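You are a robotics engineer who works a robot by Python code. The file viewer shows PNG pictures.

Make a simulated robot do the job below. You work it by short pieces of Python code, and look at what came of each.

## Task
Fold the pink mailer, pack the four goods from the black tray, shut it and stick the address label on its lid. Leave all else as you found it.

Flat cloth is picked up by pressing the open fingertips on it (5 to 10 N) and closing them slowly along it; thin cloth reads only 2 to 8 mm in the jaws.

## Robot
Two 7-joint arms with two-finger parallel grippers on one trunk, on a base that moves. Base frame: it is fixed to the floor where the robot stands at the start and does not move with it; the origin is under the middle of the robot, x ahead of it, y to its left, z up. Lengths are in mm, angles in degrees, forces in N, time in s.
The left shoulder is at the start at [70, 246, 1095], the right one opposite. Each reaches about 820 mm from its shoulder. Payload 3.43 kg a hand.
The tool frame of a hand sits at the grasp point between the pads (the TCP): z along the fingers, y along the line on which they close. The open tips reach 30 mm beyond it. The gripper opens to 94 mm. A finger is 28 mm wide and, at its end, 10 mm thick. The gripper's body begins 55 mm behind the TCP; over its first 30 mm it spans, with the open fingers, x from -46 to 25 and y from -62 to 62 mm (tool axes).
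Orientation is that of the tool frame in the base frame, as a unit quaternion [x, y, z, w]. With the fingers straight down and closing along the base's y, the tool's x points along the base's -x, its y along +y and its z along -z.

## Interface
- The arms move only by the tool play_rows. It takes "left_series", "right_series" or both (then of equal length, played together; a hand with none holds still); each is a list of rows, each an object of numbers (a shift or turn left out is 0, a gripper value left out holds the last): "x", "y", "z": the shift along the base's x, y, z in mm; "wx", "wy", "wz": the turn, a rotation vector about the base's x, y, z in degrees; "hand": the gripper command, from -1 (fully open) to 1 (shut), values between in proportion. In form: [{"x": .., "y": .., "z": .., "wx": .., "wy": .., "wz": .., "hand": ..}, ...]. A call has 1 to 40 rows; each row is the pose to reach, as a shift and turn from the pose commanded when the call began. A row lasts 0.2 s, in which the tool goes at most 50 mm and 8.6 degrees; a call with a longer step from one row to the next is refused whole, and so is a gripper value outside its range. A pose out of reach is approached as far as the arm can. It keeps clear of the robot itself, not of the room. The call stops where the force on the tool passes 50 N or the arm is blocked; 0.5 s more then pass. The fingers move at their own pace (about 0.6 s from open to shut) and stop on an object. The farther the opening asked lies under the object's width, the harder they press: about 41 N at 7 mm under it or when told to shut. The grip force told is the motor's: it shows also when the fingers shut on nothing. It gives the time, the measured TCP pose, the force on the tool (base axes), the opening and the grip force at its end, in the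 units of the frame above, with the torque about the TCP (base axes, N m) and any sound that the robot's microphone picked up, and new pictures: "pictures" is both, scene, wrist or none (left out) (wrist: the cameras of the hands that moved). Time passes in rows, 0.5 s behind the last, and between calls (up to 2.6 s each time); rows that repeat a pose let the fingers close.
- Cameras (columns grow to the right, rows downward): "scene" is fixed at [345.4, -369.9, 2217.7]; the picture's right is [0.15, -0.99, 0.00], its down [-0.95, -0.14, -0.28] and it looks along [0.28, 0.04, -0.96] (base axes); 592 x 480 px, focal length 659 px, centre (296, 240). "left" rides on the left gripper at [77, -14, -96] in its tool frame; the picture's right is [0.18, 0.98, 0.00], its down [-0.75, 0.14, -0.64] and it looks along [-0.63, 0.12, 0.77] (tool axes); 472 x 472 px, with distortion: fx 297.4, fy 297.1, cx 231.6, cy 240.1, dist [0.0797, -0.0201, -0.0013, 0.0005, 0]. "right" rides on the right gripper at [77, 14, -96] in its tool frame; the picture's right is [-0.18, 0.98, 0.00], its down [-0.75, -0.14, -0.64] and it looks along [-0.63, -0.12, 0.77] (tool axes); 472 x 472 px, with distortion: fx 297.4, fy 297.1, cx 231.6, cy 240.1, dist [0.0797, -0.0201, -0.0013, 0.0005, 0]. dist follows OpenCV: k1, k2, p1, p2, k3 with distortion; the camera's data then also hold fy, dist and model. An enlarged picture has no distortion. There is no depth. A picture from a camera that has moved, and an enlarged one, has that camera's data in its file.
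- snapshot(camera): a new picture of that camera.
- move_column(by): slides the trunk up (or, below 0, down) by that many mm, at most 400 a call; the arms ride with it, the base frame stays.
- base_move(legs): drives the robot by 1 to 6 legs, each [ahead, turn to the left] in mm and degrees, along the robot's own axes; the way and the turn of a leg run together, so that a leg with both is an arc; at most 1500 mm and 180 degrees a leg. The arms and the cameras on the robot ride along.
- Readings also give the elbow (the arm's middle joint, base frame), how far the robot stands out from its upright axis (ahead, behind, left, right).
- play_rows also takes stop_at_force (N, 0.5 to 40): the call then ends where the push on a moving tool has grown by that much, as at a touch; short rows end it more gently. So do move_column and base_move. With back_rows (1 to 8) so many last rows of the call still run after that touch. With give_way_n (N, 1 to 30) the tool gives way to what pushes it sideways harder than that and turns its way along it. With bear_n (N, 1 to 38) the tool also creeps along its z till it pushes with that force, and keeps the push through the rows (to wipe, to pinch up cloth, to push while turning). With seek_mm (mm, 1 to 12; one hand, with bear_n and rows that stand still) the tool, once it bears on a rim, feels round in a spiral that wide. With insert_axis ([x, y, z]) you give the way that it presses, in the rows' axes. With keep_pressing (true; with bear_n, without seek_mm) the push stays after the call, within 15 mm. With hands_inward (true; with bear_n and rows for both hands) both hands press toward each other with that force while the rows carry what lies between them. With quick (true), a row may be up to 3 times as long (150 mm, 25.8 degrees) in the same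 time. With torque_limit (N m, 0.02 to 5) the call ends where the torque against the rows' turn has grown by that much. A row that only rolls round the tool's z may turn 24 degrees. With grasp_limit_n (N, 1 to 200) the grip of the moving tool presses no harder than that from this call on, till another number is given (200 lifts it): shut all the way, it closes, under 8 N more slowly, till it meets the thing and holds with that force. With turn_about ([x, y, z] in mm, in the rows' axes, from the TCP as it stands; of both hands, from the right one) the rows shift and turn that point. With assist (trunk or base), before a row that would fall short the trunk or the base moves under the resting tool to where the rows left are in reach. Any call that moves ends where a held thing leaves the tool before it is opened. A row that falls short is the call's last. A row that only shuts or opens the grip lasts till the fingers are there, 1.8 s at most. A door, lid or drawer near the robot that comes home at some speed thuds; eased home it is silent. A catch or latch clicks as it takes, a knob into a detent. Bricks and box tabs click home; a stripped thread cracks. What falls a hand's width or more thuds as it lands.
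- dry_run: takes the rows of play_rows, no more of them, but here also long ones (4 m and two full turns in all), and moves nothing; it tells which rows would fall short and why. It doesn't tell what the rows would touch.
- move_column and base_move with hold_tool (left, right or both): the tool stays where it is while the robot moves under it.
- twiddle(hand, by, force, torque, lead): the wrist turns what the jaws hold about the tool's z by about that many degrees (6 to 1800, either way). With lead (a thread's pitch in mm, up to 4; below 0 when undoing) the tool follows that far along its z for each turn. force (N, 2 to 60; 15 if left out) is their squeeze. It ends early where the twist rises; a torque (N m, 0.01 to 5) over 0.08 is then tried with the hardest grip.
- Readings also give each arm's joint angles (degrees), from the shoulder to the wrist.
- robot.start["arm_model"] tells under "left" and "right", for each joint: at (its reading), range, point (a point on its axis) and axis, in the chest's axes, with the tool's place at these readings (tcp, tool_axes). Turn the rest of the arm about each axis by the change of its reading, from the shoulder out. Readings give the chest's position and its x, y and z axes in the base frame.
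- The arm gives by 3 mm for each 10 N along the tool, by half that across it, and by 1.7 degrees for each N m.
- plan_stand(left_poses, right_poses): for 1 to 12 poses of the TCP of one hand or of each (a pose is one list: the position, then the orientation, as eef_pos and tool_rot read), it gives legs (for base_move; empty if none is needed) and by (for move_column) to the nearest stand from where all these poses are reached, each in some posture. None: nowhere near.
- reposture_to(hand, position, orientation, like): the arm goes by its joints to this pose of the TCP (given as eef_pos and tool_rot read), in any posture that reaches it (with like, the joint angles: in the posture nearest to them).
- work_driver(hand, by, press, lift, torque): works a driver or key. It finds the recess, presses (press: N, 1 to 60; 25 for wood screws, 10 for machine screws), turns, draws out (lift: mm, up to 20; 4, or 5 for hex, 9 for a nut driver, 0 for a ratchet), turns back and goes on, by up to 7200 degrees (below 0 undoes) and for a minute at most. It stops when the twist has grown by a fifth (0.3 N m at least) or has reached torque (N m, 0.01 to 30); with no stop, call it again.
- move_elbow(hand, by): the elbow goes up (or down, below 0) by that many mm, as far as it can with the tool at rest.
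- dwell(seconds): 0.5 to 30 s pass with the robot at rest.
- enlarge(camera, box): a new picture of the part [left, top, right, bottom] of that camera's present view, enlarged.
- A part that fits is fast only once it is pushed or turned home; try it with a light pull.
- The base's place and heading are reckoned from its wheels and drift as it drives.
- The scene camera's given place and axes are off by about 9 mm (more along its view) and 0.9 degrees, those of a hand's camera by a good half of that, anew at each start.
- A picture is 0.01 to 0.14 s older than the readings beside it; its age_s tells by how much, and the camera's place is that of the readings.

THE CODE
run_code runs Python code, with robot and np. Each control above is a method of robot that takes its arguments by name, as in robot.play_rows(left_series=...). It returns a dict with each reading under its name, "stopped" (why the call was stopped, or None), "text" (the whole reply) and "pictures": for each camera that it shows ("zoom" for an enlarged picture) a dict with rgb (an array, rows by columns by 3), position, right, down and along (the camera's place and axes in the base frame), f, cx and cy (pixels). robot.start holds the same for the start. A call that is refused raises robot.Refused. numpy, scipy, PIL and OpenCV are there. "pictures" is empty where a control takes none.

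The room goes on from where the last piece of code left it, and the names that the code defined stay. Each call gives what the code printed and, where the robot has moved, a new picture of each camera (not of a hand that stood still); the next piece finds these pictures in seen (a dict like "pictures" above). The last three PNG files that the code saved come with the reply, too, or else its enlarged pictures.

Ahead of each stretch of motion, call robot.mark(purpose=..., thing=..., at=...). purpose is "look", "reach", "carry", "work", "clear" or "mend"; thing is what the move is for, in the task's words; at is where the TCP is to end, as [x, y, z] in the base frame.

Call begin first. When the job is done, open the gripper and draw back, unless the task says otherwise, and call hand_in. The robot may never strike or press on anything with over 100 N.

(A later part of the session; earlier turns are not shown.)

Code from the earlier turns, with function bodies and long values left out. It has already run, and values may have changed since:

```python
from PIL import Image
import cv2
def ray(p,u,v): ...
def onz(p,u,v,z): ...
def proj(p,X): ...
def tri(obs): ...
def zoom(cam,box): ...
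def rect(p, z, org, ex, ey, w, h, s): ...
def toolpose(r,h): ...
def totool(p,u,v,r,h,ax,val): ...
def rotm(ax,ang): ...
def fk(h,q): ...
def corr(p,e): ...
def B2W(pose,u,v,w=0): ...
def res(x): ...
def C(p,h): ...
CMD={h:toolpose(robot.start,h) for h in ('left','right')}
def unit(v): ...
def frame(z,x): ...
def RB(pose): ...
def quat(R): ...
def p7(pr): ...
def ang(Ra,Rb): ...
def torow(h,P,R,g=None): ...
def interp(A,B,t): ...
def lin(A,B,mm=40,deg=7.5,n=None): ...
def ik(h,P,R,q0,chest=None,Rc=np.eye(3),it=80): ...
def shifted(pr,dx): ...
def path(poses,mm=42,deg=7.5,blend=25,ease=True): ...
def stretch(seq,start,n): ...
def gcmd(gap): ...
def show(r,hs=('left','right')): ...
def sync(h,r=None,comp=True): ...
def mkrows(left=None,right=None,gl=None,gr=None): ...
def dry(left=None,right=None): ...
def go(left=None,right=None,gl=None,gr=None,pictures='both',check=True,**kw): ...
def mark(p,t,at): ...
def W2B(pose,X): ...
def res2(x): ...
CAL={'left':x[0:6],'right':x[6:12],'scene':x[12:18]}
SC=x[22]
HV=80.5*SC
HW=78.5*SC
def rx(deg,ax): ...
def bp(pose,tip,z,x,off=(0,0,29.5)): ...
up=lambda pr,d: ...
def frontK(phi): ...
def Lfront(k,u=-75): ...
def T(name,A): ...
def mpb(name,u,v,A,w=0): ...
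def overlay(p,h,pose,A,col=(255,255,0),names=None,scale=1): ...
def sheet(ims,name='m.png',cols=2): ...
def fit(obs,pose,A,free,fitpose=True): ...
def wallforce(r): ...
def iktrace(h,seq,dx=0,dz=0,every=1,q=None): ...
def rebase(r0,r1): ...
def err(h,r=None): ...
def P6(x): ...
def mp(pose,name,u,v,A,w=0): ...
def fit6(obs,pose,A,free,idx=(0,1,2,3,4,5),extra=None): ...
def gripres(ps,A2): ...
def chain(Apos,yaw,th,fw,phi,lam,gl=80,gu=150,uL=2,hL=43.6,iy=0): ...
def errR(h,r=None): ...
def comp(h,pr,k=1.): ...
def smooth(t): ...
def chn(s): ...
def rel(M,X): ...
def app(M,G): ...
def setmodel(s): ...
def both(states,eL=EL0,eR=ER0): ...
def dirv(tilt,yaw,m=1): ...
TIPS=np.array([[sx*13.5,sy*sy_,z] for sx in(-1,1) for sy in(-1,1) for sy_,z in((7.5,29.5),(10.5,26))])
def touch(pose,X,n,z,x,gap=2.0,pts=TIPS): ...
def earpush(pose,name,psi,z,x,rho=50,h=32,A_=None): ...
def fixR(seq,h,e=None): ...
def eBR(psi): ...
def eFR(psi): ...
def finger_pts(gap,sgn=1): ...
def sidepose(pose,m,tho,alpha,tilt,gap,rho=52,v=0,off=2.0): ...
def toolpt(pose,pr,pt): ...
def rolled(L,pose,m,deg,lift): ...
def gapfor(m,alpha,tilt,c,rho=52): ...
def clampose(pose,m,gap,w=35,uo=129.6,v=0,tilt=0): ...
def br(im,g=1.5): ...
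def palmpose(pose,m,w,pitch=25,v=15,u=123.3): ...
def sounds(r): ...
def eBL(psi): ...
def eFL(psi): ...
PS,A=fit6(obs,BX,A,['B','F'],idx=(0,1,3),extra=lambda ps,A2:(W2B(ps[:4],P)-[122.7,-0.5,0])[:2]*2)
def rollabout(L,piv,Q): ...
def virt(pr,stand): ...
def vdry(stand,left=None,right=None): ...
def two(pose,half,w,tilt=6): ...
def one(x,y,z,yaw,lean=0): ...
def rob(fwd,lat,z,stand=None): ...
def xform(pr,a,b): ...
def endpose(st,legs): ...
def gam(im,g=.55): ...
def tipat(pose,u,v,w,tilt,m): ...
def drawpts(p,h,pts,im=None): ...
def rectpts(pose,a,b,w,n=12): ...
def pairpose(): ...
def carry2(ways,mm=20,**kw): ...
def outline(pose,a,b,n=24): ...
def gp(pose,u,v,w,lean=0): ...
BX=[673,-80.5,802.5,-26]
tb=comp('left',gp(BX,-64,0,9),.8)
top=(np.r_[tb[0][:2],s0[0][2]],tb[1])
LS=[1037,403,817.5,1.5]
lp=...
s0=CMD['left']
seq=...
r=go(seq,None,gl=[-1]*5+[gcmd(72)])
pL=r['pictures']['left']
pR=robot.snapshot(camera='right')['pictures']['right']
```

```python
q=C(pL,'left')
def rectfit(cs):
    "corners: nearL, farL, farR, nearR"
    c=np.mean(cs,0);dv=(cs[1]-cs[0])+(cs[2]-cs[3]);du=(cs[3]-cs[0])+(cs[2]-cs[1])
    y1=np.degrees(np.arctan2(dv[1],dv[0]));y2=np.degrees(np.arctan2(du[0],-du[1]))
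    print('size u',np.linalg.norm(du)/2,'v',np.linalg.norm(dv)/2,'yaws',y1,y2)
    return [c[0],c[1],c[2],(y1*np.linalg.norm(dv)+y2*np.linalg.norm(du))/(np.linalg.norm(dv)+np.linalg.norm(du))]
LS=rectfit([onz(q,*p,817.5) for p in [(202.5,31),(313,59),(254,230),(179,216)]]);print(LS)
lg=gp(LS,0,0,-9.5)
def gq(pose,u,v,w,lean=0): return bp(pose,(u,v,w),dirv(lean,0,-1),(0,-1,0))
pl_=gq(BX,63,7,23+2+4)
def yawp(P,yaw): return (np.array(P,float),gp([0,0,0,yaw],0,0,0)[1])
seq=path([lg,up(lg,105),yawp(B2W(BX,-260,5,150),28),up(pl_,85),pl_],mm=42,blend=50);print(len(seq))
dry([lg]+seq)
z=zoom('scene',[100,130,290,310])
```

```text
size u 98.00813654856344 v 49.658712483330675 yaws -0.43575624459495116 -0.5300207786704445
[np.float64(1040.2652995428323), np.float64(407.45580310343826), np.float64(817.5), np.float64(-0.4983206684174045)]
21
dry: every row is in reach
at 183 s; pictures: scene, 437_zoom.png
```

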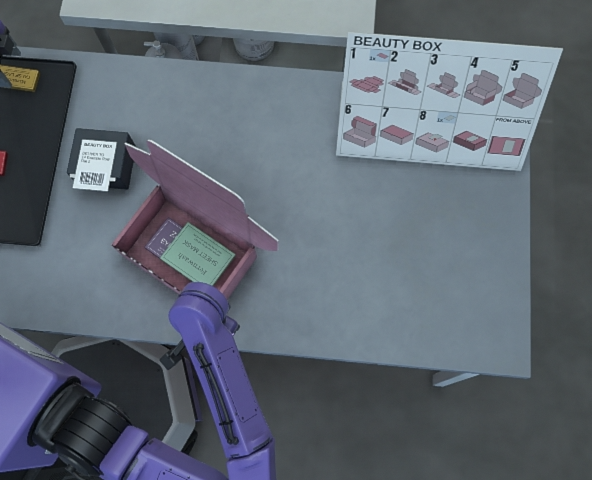

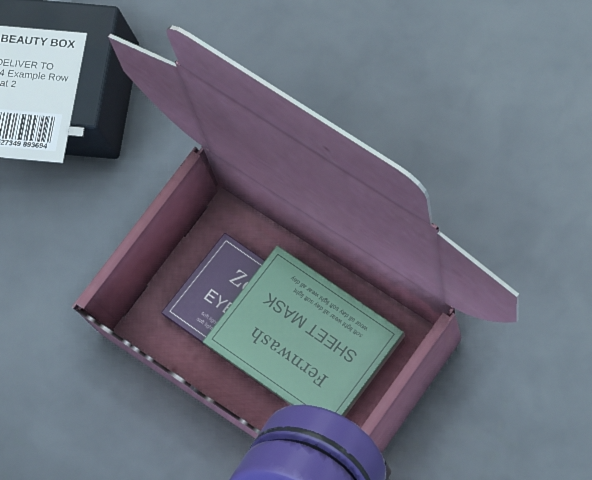

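```python
lg=comp('left',gp(LS,0,0,-8.5),.8);s0=CMD['left']
mark('reach','lashes',lg[0])
r=go(path([s0,up(lg,22),lg],mm=25,blend=14),None,pictures='none');print('tip',toolpt(LS,toolpose(r,'left'),(0,0,29.5)).round(1))
assert abs(r['left_force'][2])<5
r=go([lg],None,gl=1,pictures='none');ztip=toolpose(r,'left')[0][2]-29.5
assert 45<r['left_finger_gap']<54
pl_=gq(BX,50,6,23.5+(ztip-805.5)+6)
seq=path([lg,up(lg,105),yawp(B2W(BX,-260,-15,148),28),gq(BX,10,-8,112),up(pl_,65),pl_],mm=40,blend=40);print(len(seq))
mark('carry','lashes',up(pl_,-6)[0])
r=go(seq,None);sounds(r);print('tip',toolpt(BX,toolpose(r,'left'),(0,0,29.5)).round(1),ztip)
```

```text
t 183.7 stopped: None
  left P [1039.2  407.4  838.8] err [-1.9  0.7  0.2] 0.2 F [0.2, 0.7, 0.2] M [0.0, -0.01, -0.01] gap 72.1 0.1 q [89.7, 50.5, 76.5, 55.6, -54.0, -94.1, -36.7]
  right P [ 498.8 -195.   989.7] err [-1.2  0.1 -0.5] 0.2 F [-0.7, 0.2, 0.4] M [0.02, 0.0, 0.0] gap 2.5 0.1 q [161.8, 92.7, 36.6, 141.0, -30.2, -129.9, 98.1]
  extra {"left joints allow a turn about the tool's z of": [140.0, -240.0]}
tip [ 0.  -1.1 -8.2]
t 184.7 stopped: None
  left P [1039.   407.3  839.3] err [-2.1  0.6  0.7] 0.2 F [0.2, -0.1, 1.1] M [0.01, 0.01, -0.02] gap 47.4 41.0 q [89.8, 50.6, 76.4, 55.9, -54.0, -94.1, -36.5]
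  right P [ 498.9 -195.   989.7] err [-1.1  0.1 -0.5] 0.2 F [0.3, 0.5, 0.9] M [0.0, 0.02, 0.0] gap 2.5 0.1 q [161.8, 92.6, 36.5, 141.0, -30.2, -129.9, 98.1]
  extra {'left_mean force': [0.03, 0.11, 0.13], 'right_mean force': [0.44, 0.27, -0.11], "left joints allow a turn about the tool's z of": [140.0, -240.0]}
22
t 189.6 stopped: None
  left P [ 654.9 -127.4  865.3] err [-1.6  0.7 -0.5] 0.3 F [0.3, 0.0, 0.0] M [-0.02, 0.01, 0.03] gap 47.4 40.6 q [101.5, -20.0, 66.8, 60.5, -40.9, -86.5, 94.7]
  right P [ 498.7 -195.2  989.5] err [-1.3 -0.1 -0.7] 0.2 F [0.6, 0.9, -0.3] M [-0.02, -0.01, 0.01] gap 2.5 0.1 q [161.4, 93.1, 36.1, 141.3, -31.4, -129.4, 97.8]
  extra {"left joints allow a turn about the tool's z of": [280.0, -40.0]}
[]
tip [50.   4.2 33.3] 809.8
at 190 s; pictures: scene, left
```

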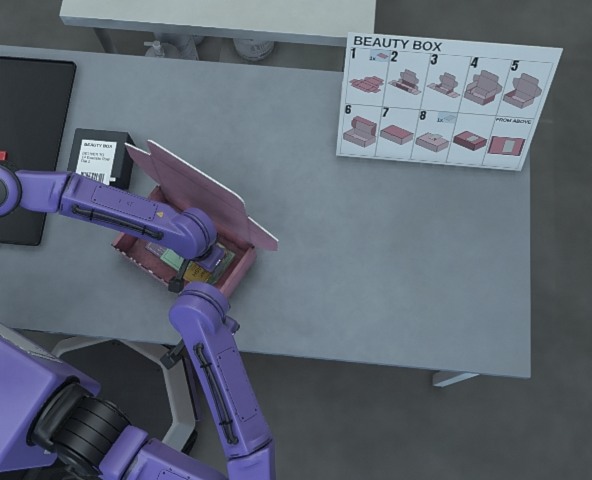

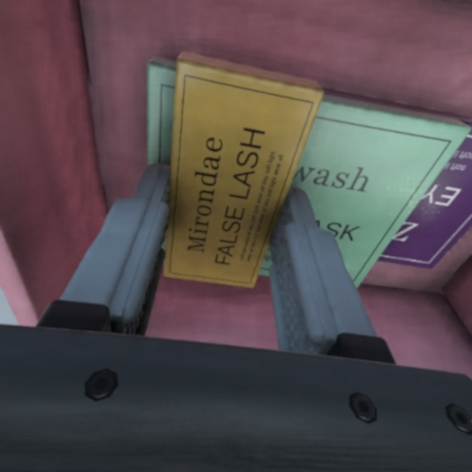

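```python
s0=CMD['left']
r=go([up(s0,-3.5),up(s0,-7),up(s0,-9)],None,pictures='none',stop_at_force=2.5);print('tip',toolpt(BX,toolpose(r,'left'),(0,0,29.5)).round(1))
s0=CMD['left'];mark('clear','lashes',up(s0,80)[0])
r=go([up(s0,-.5)],None,gl=gcmd(64),pictures='none')
BL=[822,409,817.5,7.5];bpre=gp(BL,0,0,32)
seq=path([s0,up(s0,60),gq(BX,10,-8,112),yawp(B2W(BX,-260,-15,145),30),up(bpre,60),bpre],mm=45,blend=40);print(len(seq))
mark('reach','blusher',bpre[0])
r=go(seq,None,gl=[gcmd(64)]*5+[gcmd(76)]);sounds(r)
pL=r['pictures']['left']
Image.fromarray(cv2.resize(drawpts(pL,'left',outline(BL,34,27.5)),None,fx=2,fy=2)).save('w.png')
```

```text
t 190.7 stopped: stopped in row 3 (left hand): the force on the tool changed by as much as was asked; the commanded pose now lies on the row's line, as far along as the tool got
  left P [ 656.6 -129.9  862.9] err [ 0.1 -0.2  0.3] 0.0 F [0.5, -1.1, 1.0] M [-0.02, -0.04, -0.01] gap 47.4 41.3 q [101.3, -20.3, 66.3, 60.2, -41.0, -86.0, 94.4]
  right P [ 498.6 -195.2  989.6] err [-1.4 -0.1 -0.6] 0.2 F [-1.8, 0.8, 0.4] M [0.02, -0.01, -0.02] gap 2.5 0.0 q [161.4, 93.1, 36.1, 141.3, -31.4, -129.4, 97.8]
  extra {"left joints allow a turn about the tool's z of": [280.0, -40.0], 'stopped in row 3 (left hand)': "the force on the tool changed by as much as was asked; the commanded pose now lies on the row's line, as far along as the tool got"}
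tip [51.5  6.9 30.9]
t 191.2 stopped: None
  left P [ 655.4 -128.1  863.2] err [-1.1  1.6  1.1] 0.2 F [0.8, 0.1, 0.5] M [0.0, 0.01, -0.01] gap 64.5 0.1 q [101.4, -20.1, 66.3, 60.5, -41.1, -85.8, 94.5]
  right P [ 498.7 -195.2  989.6] err [-1.3 -0.1 -0.6] 0.2 F [-0.5, -0.4, 0.4] M [0.03, -0.02, 0.01] gap 2.5 0.1 q [161.4, 93.1, 36.1, 141.3, -31.4, -129.4, 97.8]
  extra {"left joints allow a turn about the tool's z of": [280.0, -40.0]}
16
t 195.0 stopped: None
  left P [820.6 411.8 879.9] err [-1.4  2.8  0.9] 0.3 F [0.0, -0.2, 0.2] M [0.01, -0.04, 0.0] gap 76.7 0.0 q [113.0, 88.9, 61.1, 121.6, -60.7, -102.4, 3.5]
  right P [ 498.7 -195.   989.7] err [-1.3  0.1 -0.5] 0.2 F [0.8, 0.2, -0.4] M [-0.03, 0.04, 0.0] gap 2.5 0.2 q [161.5, 93.0, 36.3, 141.2, -31.0, -129.6, 97.9]
  extra {"left joints allow a turn about the tool's z of": [170.0, -160.0]}
[]
at 195 s; pictures: scene, left, w.png
```

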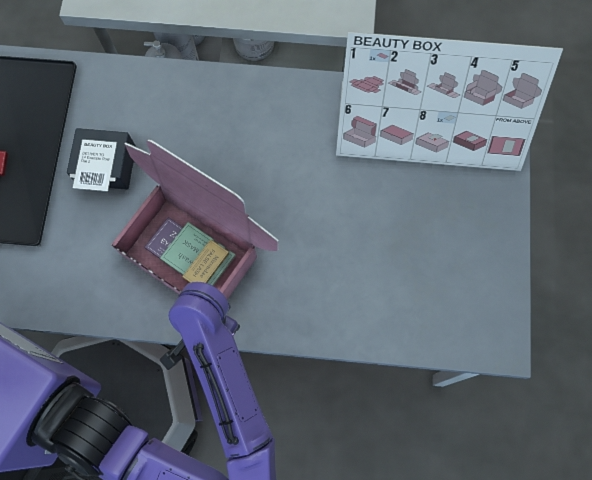

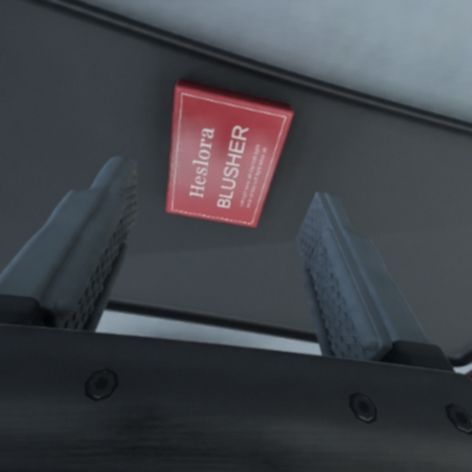

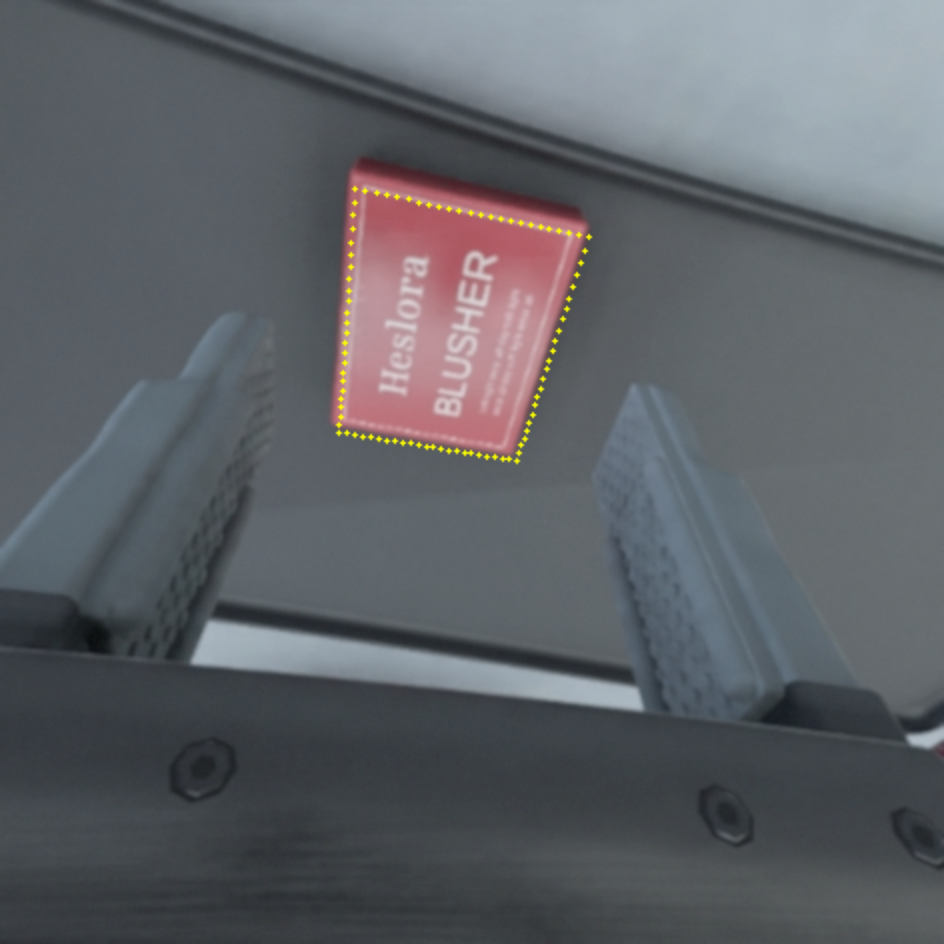

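```python
q=C(pL,'left');BL=rectfit([onz(q,*p,817.5) for p in [(176,84.5),(294,112),(257,228),(166,212)]]);print(BL)
bg=comp('left',gp(BL,0,0,-8.5),.8);s0=CMD['left']
mark('reach','blusher',bg[0])
r=go(path([s0,up(bg,20),bg],mm=25,blend=14),None,pictures='none');print('tip',toolpt(BL,toolpose(r,'left'),(0,0,29.5)).round(1))
assert abs(r['left_force'][2])<5
r=go([bg],None,gl=1,pictures='none');ztip=toolpose(r,'left')[0][2]-29.5
assert 50<r['left_finger_gap']<59
pl_=gp(BX,-17,6,25.5+(ztip-805.5)+4)
seq=path([bg,up(bg,108),yawp(B2W(BX,-260,-12,148),-14),gp(BX,-45,-3,114),up(pl_,62),pl_],mm=40,blend=40);print(len(seq))
mark('carry','blusher',up(pl_,-4)[0])
r=go(seq,None);sounds(r);print('tip',toolpt(BX,toolpose(r,'left'),(0,0,29.5)).round(1),ztip)
```

```text
size u 69.25166748974262 v 55.36246070089291 yaws 6.589540296139754 6.966916662240094
[np.float64(820.4904888681251), np.float64(411.3171818730877), np.float64(817.5), np.float64(6.799259234137605)]
t 196.0 stopped: None
  left P [819.6 410.5 838.9] err [-2.   1.4  1.1] 0.4 F [-0.2, -0.4, -0.9] M [0.0, 0.01, 0.03] gap 76.7 0.1 q [109.5, 87.5, 57.3, 120.6, -68.4, -93.6, -0.5]
  right P [ 498.8 -195.   989.7] err [-1.2  0.1 -0.5] 0.2 F [-0.8, -0.1, -0.8] M [-0.04, -0.01, 0.0] gap 2.5 0.1 q [161.5, 93.0, 36.3, 141.2, -31.0, -129.6, 97.9]
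  extra {"left joints allow a turn about the tool's z of": [170.0, -170.0]}
tip [ 0.5 -0.9 -8.1]
t 196.9 stopped: None
  left P [819.5 410.5 839.2] err [-2.1  1.4  1.4] 0.4 F [-0.1, 0.9, 0.2] M [0.02, 0.03, -0.02] gap 54.9 40.3 q [109.6, 87.6, 57.2, 120.6, -68.3, -93.7, -0.4]
  right P [ 498.8 -195.   989.7] err [-1.2  0.1 -0.5] 0.2 F [-0.3, 0.0, -0.6] M [-0.01, 0.03, -0.01] gap 2.5 0.0 q [161.5, 93.0, 36.3, 141.2, -31.0, -129.6, 97.9]
  extra {'left_mean force': [-0.07, -0.15, -0.01], 'right_mean force': [0.05, 0.21, -0.02], "left joints allow a turn about the tool's z of": [170.0, -170.0]}
18
t 201.0 stopped: None
  left P [684.6 -66.  865.7] err [-1.2  1.9  0. ] 0.2 F [0.4, 0.0, -0.9] M [-0.01, -0.01, 0.05] gap 54.9 41.4 q [95.4, -2.9, 76.5, 78.3, -53.9, -92.9, 12.7]
  right P [ 498.9 -195.3  989.6] err [-1.1 -0.2 -0.6] 0.2 F [0.4, 0.4, 0.0] M [0.03, 0.0, 0.03] gap 2.5 0.1 q [161.4, 93.1, 36.2, 141.3, -31.3, -129.5, 97.8]
  extra {"left joints allow a turn about the tool's z of": [200.0, -180.0]}
[]
tip [-18.1   4.   33.7] 809.7
at 201 s; pictures: scene, left
```

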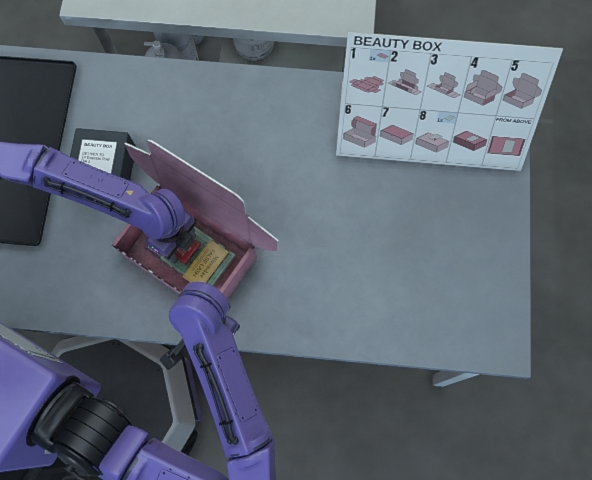

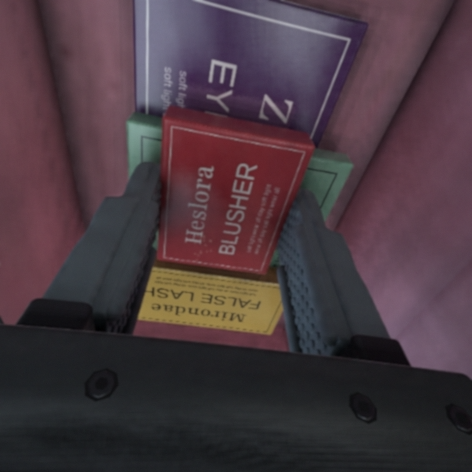

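```python
s0=CMD['left']
r=go([up(s0,-3.5),up(s0,-7)],None,pictures='none',stop_at_force=2.5);print('tip',toolpt(BX,toolpose(r,'left'),(0,0,29.5)).round(1))
s0=CMD['left'];mark('clear','blusher',s0[0])
r=go([up(s0,-.5)],None,gl=gcmd(70))
z1=zoom('scene',[340,25,570,180]);z2=zoom('scene',[335,100,450,160]);z3=zoom('scene',[410,105,535,170])
print(HV,HW,SC)
```

```text
t 202.1 stopped: stopped in row 2 (left hand): the force on the tool changed by as much as was asked; the commanded pose now lies on the row's line, as far along as the tool got
  left P [685.5 -66.5 862.7] err [0.1 0.  0.2] 0.0 F [0.4, 0.1, 0.6] M [0.04, -0.06, 0.02] gap 54.9 40.5 q [95.2, -3.1, 76.0, 77.9, -54.3, -92.3, 12.3]
  right P [ 498.7 -195.1  989.5] err [-1.3  0.  -0.7] 0.2 F [-0.3, -0.2, -0.7] M [0.05, 0.0, 0.01] gap 2.5 0.1 q [161.4, 93.1, 36.1, 141.3, -31.3, -129.4, 97.8]
  extra {"left joints allow a turn about the tool's z of": [200.0, -180.0], 'stopped in row 2 (left hand)': "the force on the tool changed by as much as was asked; the commanded pose now lies on the row's line, as far along as the tool got"}
tip [-18.1   5.1  30.7]
t 202.7 stopped: None
  left P [685.6 -66.7 862.5] err [ 0.2 -0.2  0.5] 0.0 F [0.6, 0.3, -0.5] M [0.02, 0.01, 0.01] gap 69.6 0.1 q [95.2, -3.1, 76.0, 77.8, -54.3, -92.3, 12.3]
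  right P [ 498.8 -195.3  989.6] err [-1.2 -0.2 -0.6] 0.2 F [0.0, -0.2, 0.3] M [-0.01, 0.01, 0.04] gap 2.5 0.0 q [161.4, 93.1, 36.1, 141.3, -31.3, -129.4, 97.8]
  extra {"left joints allow a turn about the tool's z of": [200.0, -180.0]}
79.32315697399453 77.35239531004436 0.9853808319750873
at 203 s; pictures: scene, left, 464_zoom.png, 465_zoom.png, 466_zoom.png
```

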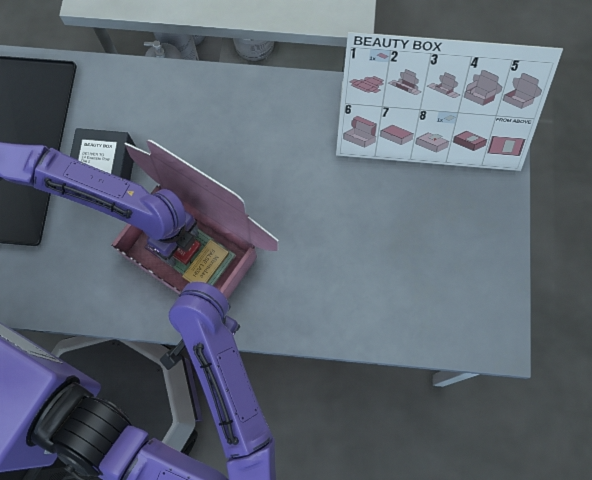

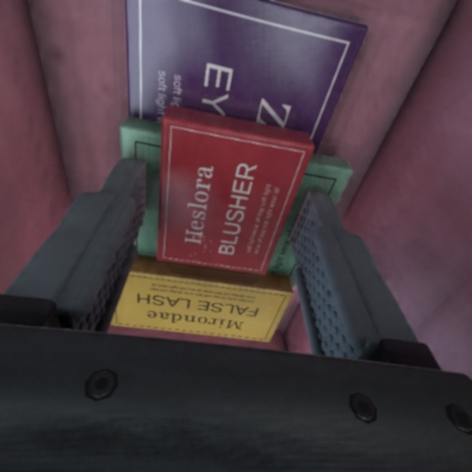

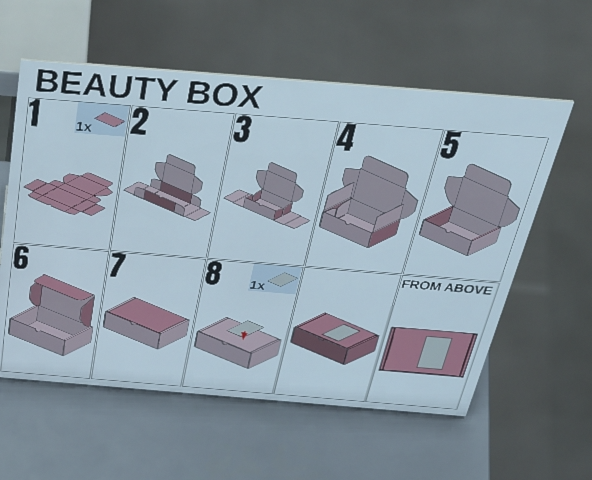

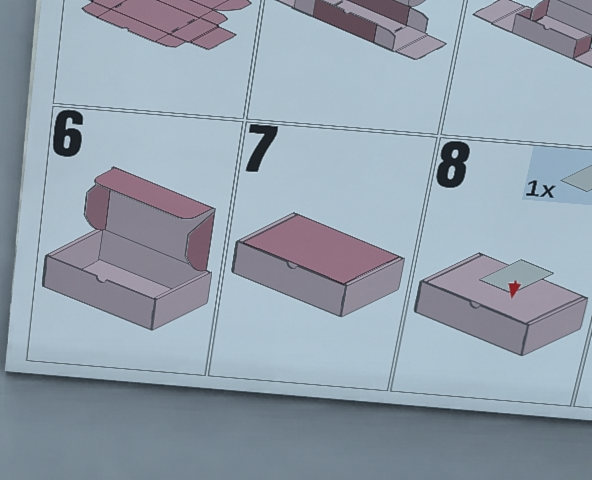

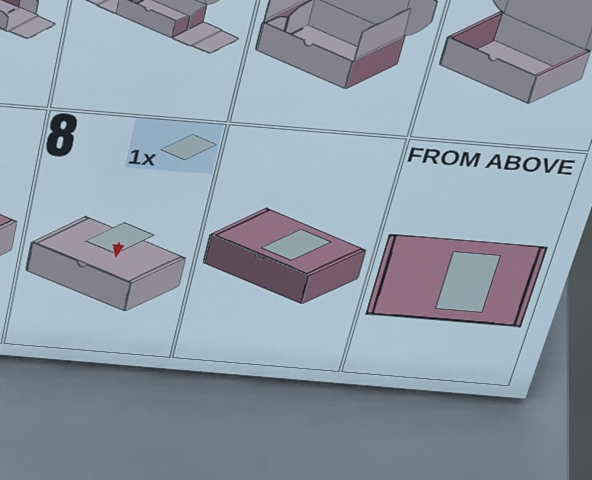

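```python
print(TIPS.round(1).tolist())
print(CAL.keys())
zs=zoom('scene',[110,125,290,271]);zl=zoom('left',[80,140,200,260]);zl2=zoom('left',[270,170,390,290])
def ovz(p,h,pose,A,names=None):
    try: return overlay(p,h,pose,A,names=names,scale=2)
    except Exception as e: print(e)
Image.fromarray(ovz(zs,'scene',BX,A,['lid','tuck','wL','wR','F','B','rL','rR'])).save('s.png')
sheet([gam(zl['rgb'],.6),gam(zl2['rgb'],.6)],'w.png')
for n,uv in [('tuck',(0,388)),('lid',(0,316)),('B',(0,159)),('wL',(-186,284.5)),('wR',(186,284.5))]: print(n,mpb(n,*uv,A,-1).round(1))
```

```text
[[-13.5, -7.5, 29.5], [-13.5, -10.5, 26.0], [-13.5, 7.5, 29.5], [-13.5, 10.5, 26.0], [13.5, -7.5, 29.5], [13.5, -10.5, 26.0], [13.5, 7.5, 29.5], [13.5, 10.5, 26.0]]
dict_keys(['left', 'right', 'scene'])
tuck [  0.  104.7 300.9]
lid [  0.   98.6 230.3]
B [ 0.  85.4 76.1]
wL [-183.3   96.   199.3]
wR [183.3  96.  199.3]
at 203 s; pictures: s.png, w.png
```

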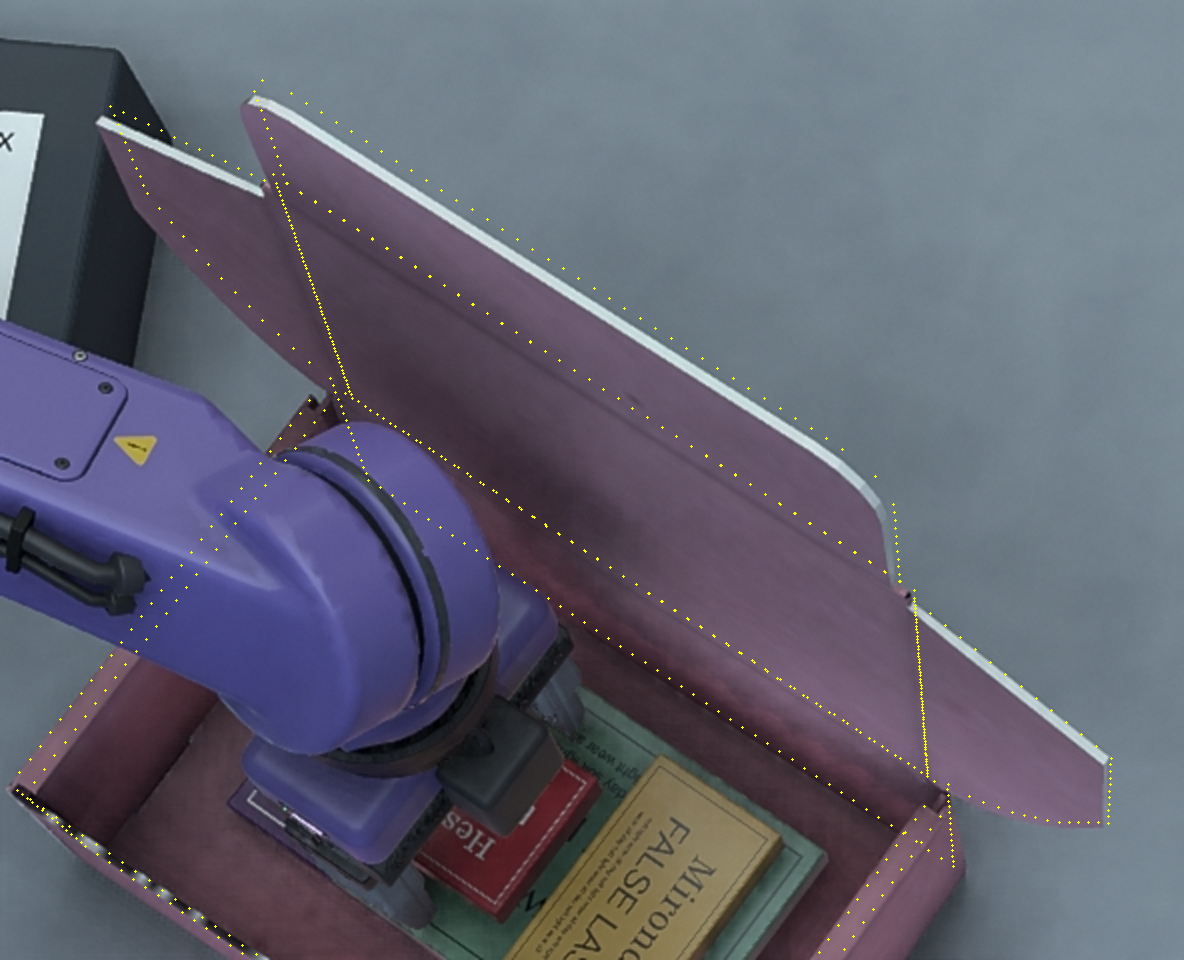

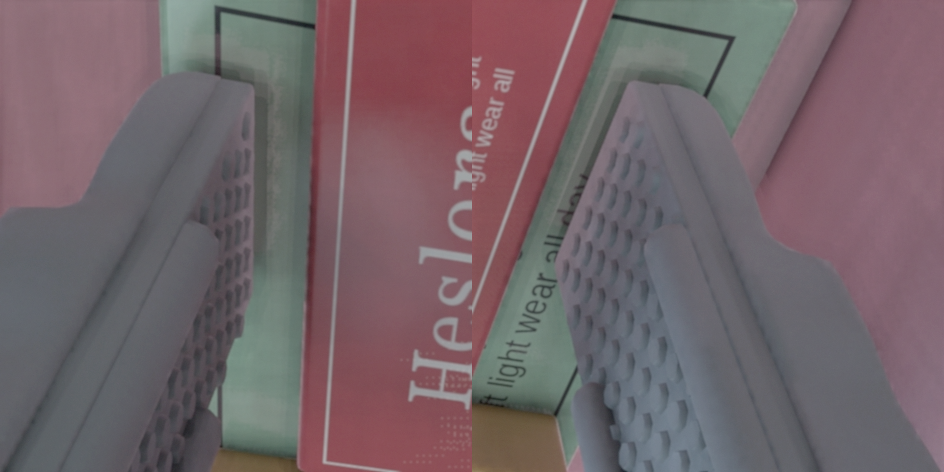

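```python
def Aof(th,pt=0,pw=0,B=None):
    A2=dict(A);A2['B']=B if B is not None else min(91,85.5+.62*max(0,94.9-th));A2['lid']=180-th-A2['B'];A2['tuck']=pt;A2['wL']=A2['wR']=pw;return A2
def atbox(X,R,c,pose=None):
    pose=BX if pose is None else pose
    return B2W(pose,*(np.array(X,float)-R@np.array(c,float))),RB(pose)@R
def RA(p=20,lean=0):
    t=np.radians(p);return rx(lean,(0,1,0))@frame((0,-np.sin(t),-np.cos(t)),(0,-1,0))
def tuckA(th,pt,u=45,e=12,p=20,B=86.5):
    A2=Aof(th,pt,0,B if th<93 else 85.5);R=RA(p)
    if th-pt>=p: return atbox(mpb('tuck',u,388,A2,-1),R,(-13.5+e,0,29.5))
    return atbox(mpb('tuck',u,388-e/SC,A2,-2),R,(-13.5,0,29.5))
def RW(m,lean=35,gam_=24):
    z=dirv(lean,0,m);R=frame(z,(0,-1,0))
    R1=rx(gam_,z)@R;R2=rx(-gam_,z)@R
    return R1 if m*R1[0,0]>0 else R2      # front end of the tip edge lies farther out
def wingB(m,th,pw,s=117,e=12,pt=55):
    A2=Aof(th,pt,pw);R=RW(m);n='wR' if m==1 else 'wL'
    sy=1 if -m*R[0,1]>0 else -1      # the finger that is farther in
    if pw<=70: return atbox(mpb(n,m*186,159+s/SC,A2,-1),R,(-13.5+e,sy*9,28))
    return atbox(mpb(n,m*(186-e/SC),159+s/SC,A2,-2),R,(-13.5,sy*9,28))
keyA=[(94.9,0),(87,2),(83,10),(80,25),(79.5,45),(79.5,60),(79.5,80),(79.5,98)]
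seqA=[tuckA(*k) for k in keyA]
for k,p_ in zip(keyA,seqA):print(k,toolpt(BX,p_,(0,0,29.5)).round(1))
dry(None,seqA);iktrace('right',seqA)
keyB=[(94.9,0),(88,4),(84,20),(81,45),(79,70),(78,72),(77,95),(60,95),(45,95),(34,95)]
sL=[wingB(-1,*k) for k in keyB];sR=[wingB(1,*k) for k in keyB]
for k,p_ in zip(keyB,sR):print(k,toolpt(BX,p_,(0,0,29.5)).round(1),'low',min(toolpt(BX,p_,t)[2] for t in TIPS).round(1))
dry(sL,sR);iktrace('left',sL);iktrace('right',sR);print(RW(1).round(2),RW(-1).round(2))
```

```text
(94.9, 0) [ 44.3 103.3 301.5]
(87, 2) [ 44.3  68.4 301.9]
(83, 10) [ 44.3  43.  298.1]
(80, 25) [ 44.3  15.1 287.2]
(79.5, 45) [ 44.3  -4.  269. ]
(79.5, 60) [ 44.3 -12.1 253.6]
(79.5, 80) [ 44.3 -15.8 233.4]
(79.5, 98) [ 44.3 -13.1 215.2]
dry: every row is in reach
right 0 [ 755. -170. 1132.] [ 132.   14.   42.   53.   25. -141.   83.] 0.1
right 1 [ 724. -155. 1132.] [ 138.   20.   43.   67.   20. -134.   83.] 0.1
right 2 [ 701. -144. 1128.] [ 141.   24.   44.   76.   17. -129.   83.] 0.0
right 3 [ 676. -131. 1117.] [ 144.   28.   44.   85.   13. -124.   84.] 0.0
right 4 [ 659. -123. 1099.] [ 145.   31.   44.   93.    9. -119.   84.] 0.0
right 5 [ 652. -119. 1084.] [ 145.   32.   44.   96.    6. -115.   83.] 0.0
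right 6 [ 648. -118. 1064.] [ 144.   33.   44.   99.    2. -111.   82.] 0.0
right 7 [ 651. -119. 1045.] [ 142.   34.   44.   99.   -1. -109.   81.] 0.0
(94.9, 0) [189.7  97.7 186.4] low 179.3
(88, 4) [189.5  73.1 186.8] low 179.7
(84, 20) [185.5  44.7 184. ] low 176.9
(81, 45) [169.6  14.1 178. ] low 171.0
(79, 70) [144.6  -5.2 172.6] low 165.5
(78, 72) [143.6  -7.3 170.6] low 163.5
(77, 95) [121.2 -11.9 168.6] low 161.5
(60, 95) [121.2 -38.  140.4] low 133.3
(45, 95) [121.2 -53.3 110.1] low 103.0
(34, 95) [121.2 -59.2  86. ] low 78.9
dry: every row is in reach
left 0 [ 851.   62. 1013.] [101.  37.  85.  84. -30. -82.  37.] 0.0
left 1 [ 829.   73. 1013.] [102.  41.  84.  91. -32. -80.  40.] 0.0
left 2 [ 802.   82. 1011.] [103.  45.  84.  99. -34. -77.  42.] 0.0
left 3 [ 767.   81. 1005.] [104.  46.  83. 107. -38. -73.  46.] 0.0
left 4 [739.  67. 999.] [104.  45.  82. 111. -41. -69.  50.] 0.0
left 5 [737.  67. 997.] [104.  45.  82. 111. -42. -69.  50.] 0.0
left 6 [723.  49. 995.] [105.  41.  82. 111. -43. -67.  52.] 0.0
left 7 [699.  60. 967.] [103.  44.  80. 117. -50. -62.  54.] 0.0
left 8 [686.  67. 937.] [101.  45.  77. 121. -56. -57.  55.] 0.0
left 9 [680.  70. 913.] [ 99.  45.  75. 122. -60. -54.  55.] 0.0
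right 0 [ 670. -309. 1013.] [138.  65.  38.  87. -10. -90.  14.] 0.0
right 1 [ 648. -298. 1013.] [144.  70.  36.  94. -14. -90.  17.] 0.0
right 2 [ 624. -282. 1011.] [149.  77.  34. 101. -19. -92.  23.] 0.0
right 3 [ 604. -254. 1005.] [154.  84.  32. 110. -24. -93.  29.] 0.0
right 4 [ 597. -223.  999.] [155.  87.  32. 117. -28. -91.  34.] 0.0
right 5 [ 596. -222.  997.] [155.  87.  32. 117. -28. -91.  34.] 0.0
right 6 [ 602. -199.  995.] [154.  85.  32. 120. -29. -85.  34.] 0.0
right 7 [ 578. -188.  967.] [155.  95.  30. 126. -37. -89.  39.] 0.0
right 8 [ 565. -181.  937.] [153. 101.  29. 129. -43. -90.  39.] 0.0
right 9 [ 559. -179.  913.] [151. 104.  27. 130. -47. -89.  37.] 0.0
[[ 0.33 -0.75 -0.57]
 [-0.91 -0.41 -0.  ]
 [-0.23  0.52 -0.82]] [[-0.33 -0.75  0.57]
 [-0.91  0.41 -0.  ]
 [-0.23 -0.52 -0.82]]
at 203 s; pictures: scene
```

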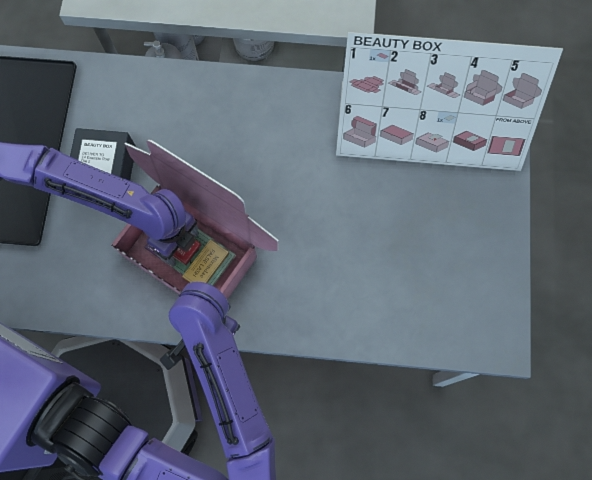

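```python
def sh(pr,du=0,dv=0,dw=0): return pr[0]+RB(BX)@np.array([du,dv,dw],float),pr[1]
TIPC=(0,0,29.5)
Lsb=sh(wingB(-1,94.9,0),-14,4,0);Ra0=sh(seqA[0],0,2,6)
s0=CMD['left']
Lmid=atbox((-222,20,170),RW(-1),TIPC)
L1=up(s0,84);L2=(atbox((-110,-5,125),np.eye(3),(0,0,0))[0]+[0,0,29.5],interp(s0,Lmid,.35)[1])
pl=path([s0,L1,L2,Lmid,Lsb],mm=38,blend=40)
r0_=CMD['right'];R1=(B2W(BX,95,-35,345),interp(r0_,Ra0,.7)[1])
pr_=path([r0_,R1,sh(Ra0,0,-10,16),Ra0],mm=30,blend=30)
print(len(pl),len(pr_))
n=max(len(pl),len(pr_));pl2=stretch(pl,s0,n);pr2=stretch(pr_,r0_,n)
for a_,b_ in zip(pl2,pr2):print(toolpt(BX,a_,TIPC).round(0),toolpt(BX,b_,TIPC).round(0))
dry(pl,pr_)
```

```text
15 13
[-18.   5.  50.] [ 173. -101.  170.]
[-19.   5.  85.] [162. -93. 189.]
[-36.   2. 113.] [151. -85. 210.]
[-60.  -1. 119.] [140. -76. 231.]
[-83.  -4. 123.] [129. -68. 252.]
[-104.   -5.  127.] [118. -59. 273.]
[-123.   -3.  133.] [107. -51. 293.]
[-140.    0.  139.] [ 96. -37. 310.]
[-158.    4.  146.] [ 86. -15. 317.]
[-175.    8.  152.] [ 77.   8. 319.]
[-193.   12.  159.] [ 68.  31. 320.]
[-209.   21.  166.] [ 60.  54. 321.]
[-215.   52.  176.] [ 51.  78. 321.]
[-207.   86.  183.] [ 45.  98. 316.]
[-204.  102.  186.] [ 44. 105. 307.]
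dry: every row is in reach
at 203 s; pictures: scene
```

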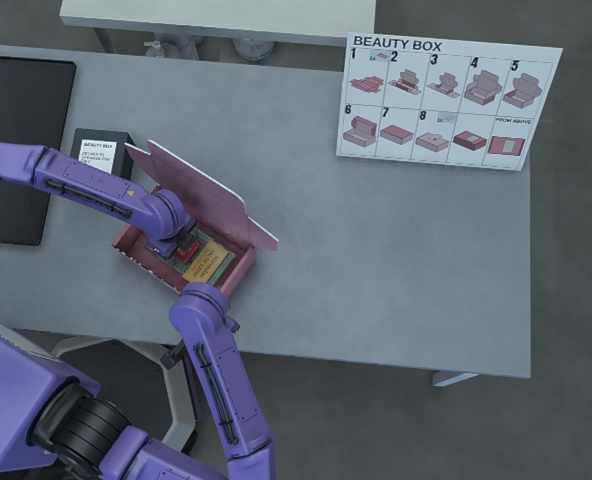

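```python
mark('reach','mailer lid tuck flap',Ra0[0])
r=go(pl,pr_,gl=[gcmd(70)]*3+[gcmd(2)]);sounds(r)
pL,pR=r['pictures']['left'],r['pictures']['right']
sheet([overlay(pL,'left',BX,A,scale=2,names=['lid','tuck','wL','B','oL']),overlay(pR,'right',BX,A,scale=2,names=['lid','tuck','wR','wL','B','F'])],'w.png')
for h in CMD:print(h,toolpt(BX,toolpose(r,h),TIPC).round(1))
```

```text
t 206.3 stopped: None
  left P [ 859.2   73.7 1012.4] err [-1.9  0.5 -0.7] 0.2 F [-0.3, -0.6, 0.6] M [0.0, -0.02, 0.0] gap 1.2 0.2 q [102.8, 38.4, 82.4, 83.7, -28.4, -82.5, 34.9]
  right P [ 754.6 -169.7 1138.7] err [-2.6  1.2  1. ] 0.3 F [-1.1, -0.7, -0.1] M [0.0, 0.01, -0.04] gap 2.5 0.0 q [128.9, 16.7, 50.5, 52.3, 23.9, -146.8, 90.5]
  extra {"left joints allow a turn about the tool's z of": [240.0, -190.0], "right joints allow a turn about the tool's z of": [110.0, -280.0]}
[]
left [-203.2   99.8  185.8]
right [ 44.3 102.3 308.5]
at 206 s; pictures: scene, right, left, w.png
```

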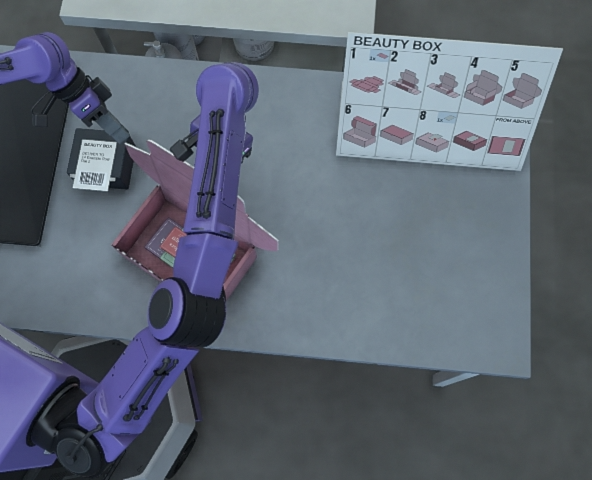

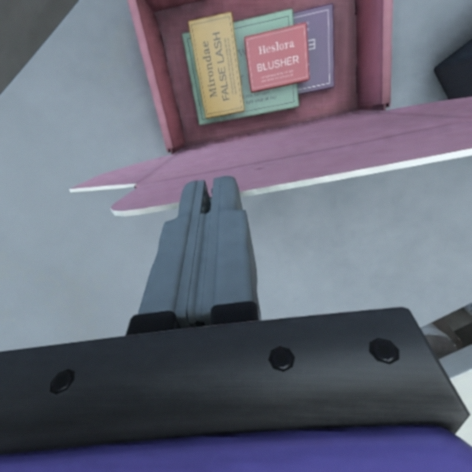

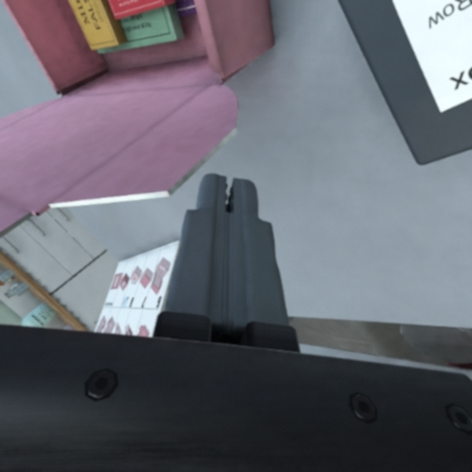

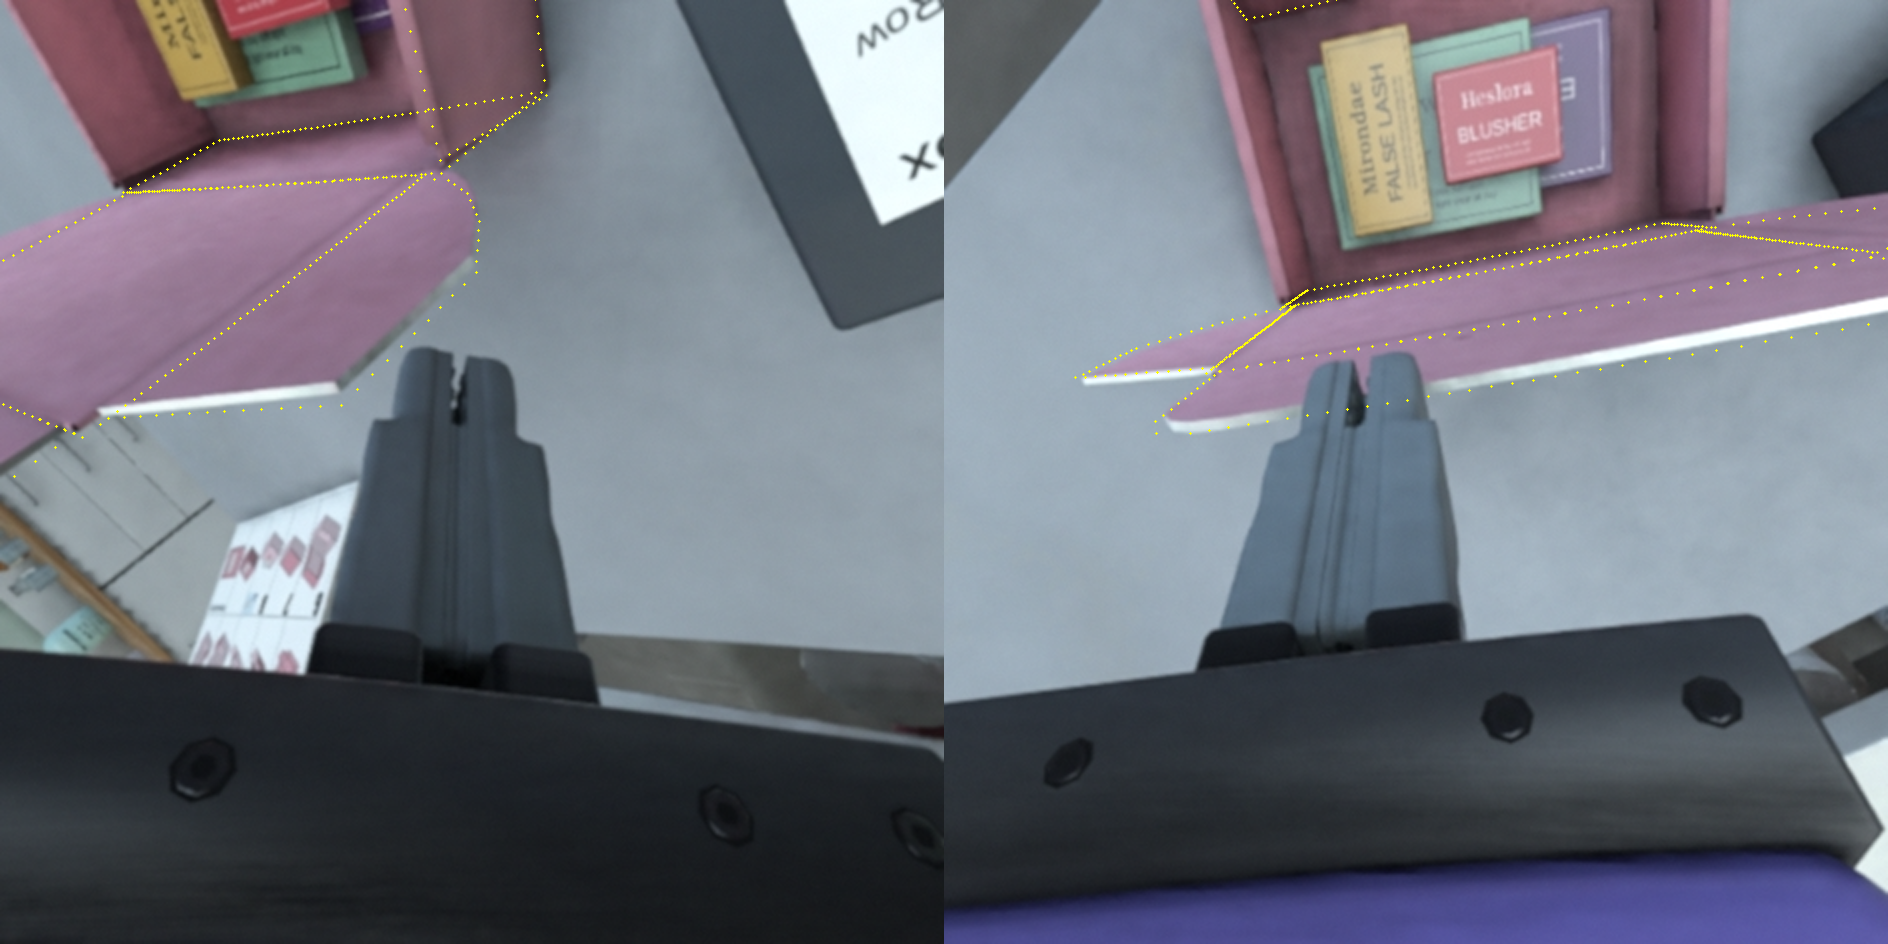

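```python
f2=lambda x,y:(np.array([x,y])+.5)/2-.5
obs=[('left',pL,f2(336,388),'wL',(-186,284.5,-1)),('left',pL,f2(472,259),'wL',(-186,227,-1)),('left',pL,f2(100,411),'wL',(-116.5,308,-1)),
     ('right',pR,f2(141,381),'wR',(186,284.5,-1)),('right',pR,f2(271,371),'wR',(116.5,308,-1)),
     ('right',pR,f2(1724-944,212),'oL',(-207,77,-2)),('right',pR,f2(1282-944,301),'oR',(207,77,-2)),('left',pL,f2(549,90),'base',(-127.5,81,-2))]
def ex(ps,A2):
    out=[]
    for px in [f2(1430-944,388),f2(1880-944,304),f2(1250-944,419)]:
        o,d=ray(C(pR,'right'),*px);a=mp(ps,'tuck',0,388,A2,-1);b=mp(ps,'tuck',50,388,A2,-1);n_=unit(np.cross(d,b-a));out.append((a-o)@n_)
    return out
ps,A2=fit6(obs,BX,A,['B','lid','tuck'],idx=(0,1,2,3),extra=ex)
print('tuck edge',W2B(BX,mp(ps,'tuck',45,388,A2,-1)).round(1),'wings',W2B(BX,mp(ps,'wL',-186,284.5,A2,-1)).round(1),W2B(BX,mp(ps,'wR',186,284.5,A2,-1)).round(1))
sheet([overlay(pL,'left',ps,A2,scale=2,names=['lid','tuck','wL','B','oL']),overlay(pR,'right',ps,A2,scale=2,names=['lid','tuck','wR','wL','B','F','oL','oR'])],'w.png')
```

```text
pose [675.1 -81.3 803.3 -24.9   0.    0. ] {'B': 88.3, 'lid': -2.9, 'tuck': 1.0} 
res mm [ 0.   0.5  0.9 -0.4 -0.  -0.3 -1.9  0.8  1.2 -0.6 -0.2 -2.8 -3.7  0.2
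  1.   1.5  0.1 -0.  -0.1]
tuck edge [ 42.2 101.7 302.1] wings [-185.2   90.3  200.4] [181.3  97.4 200.4]
at 206 s; pictures: w.png
```

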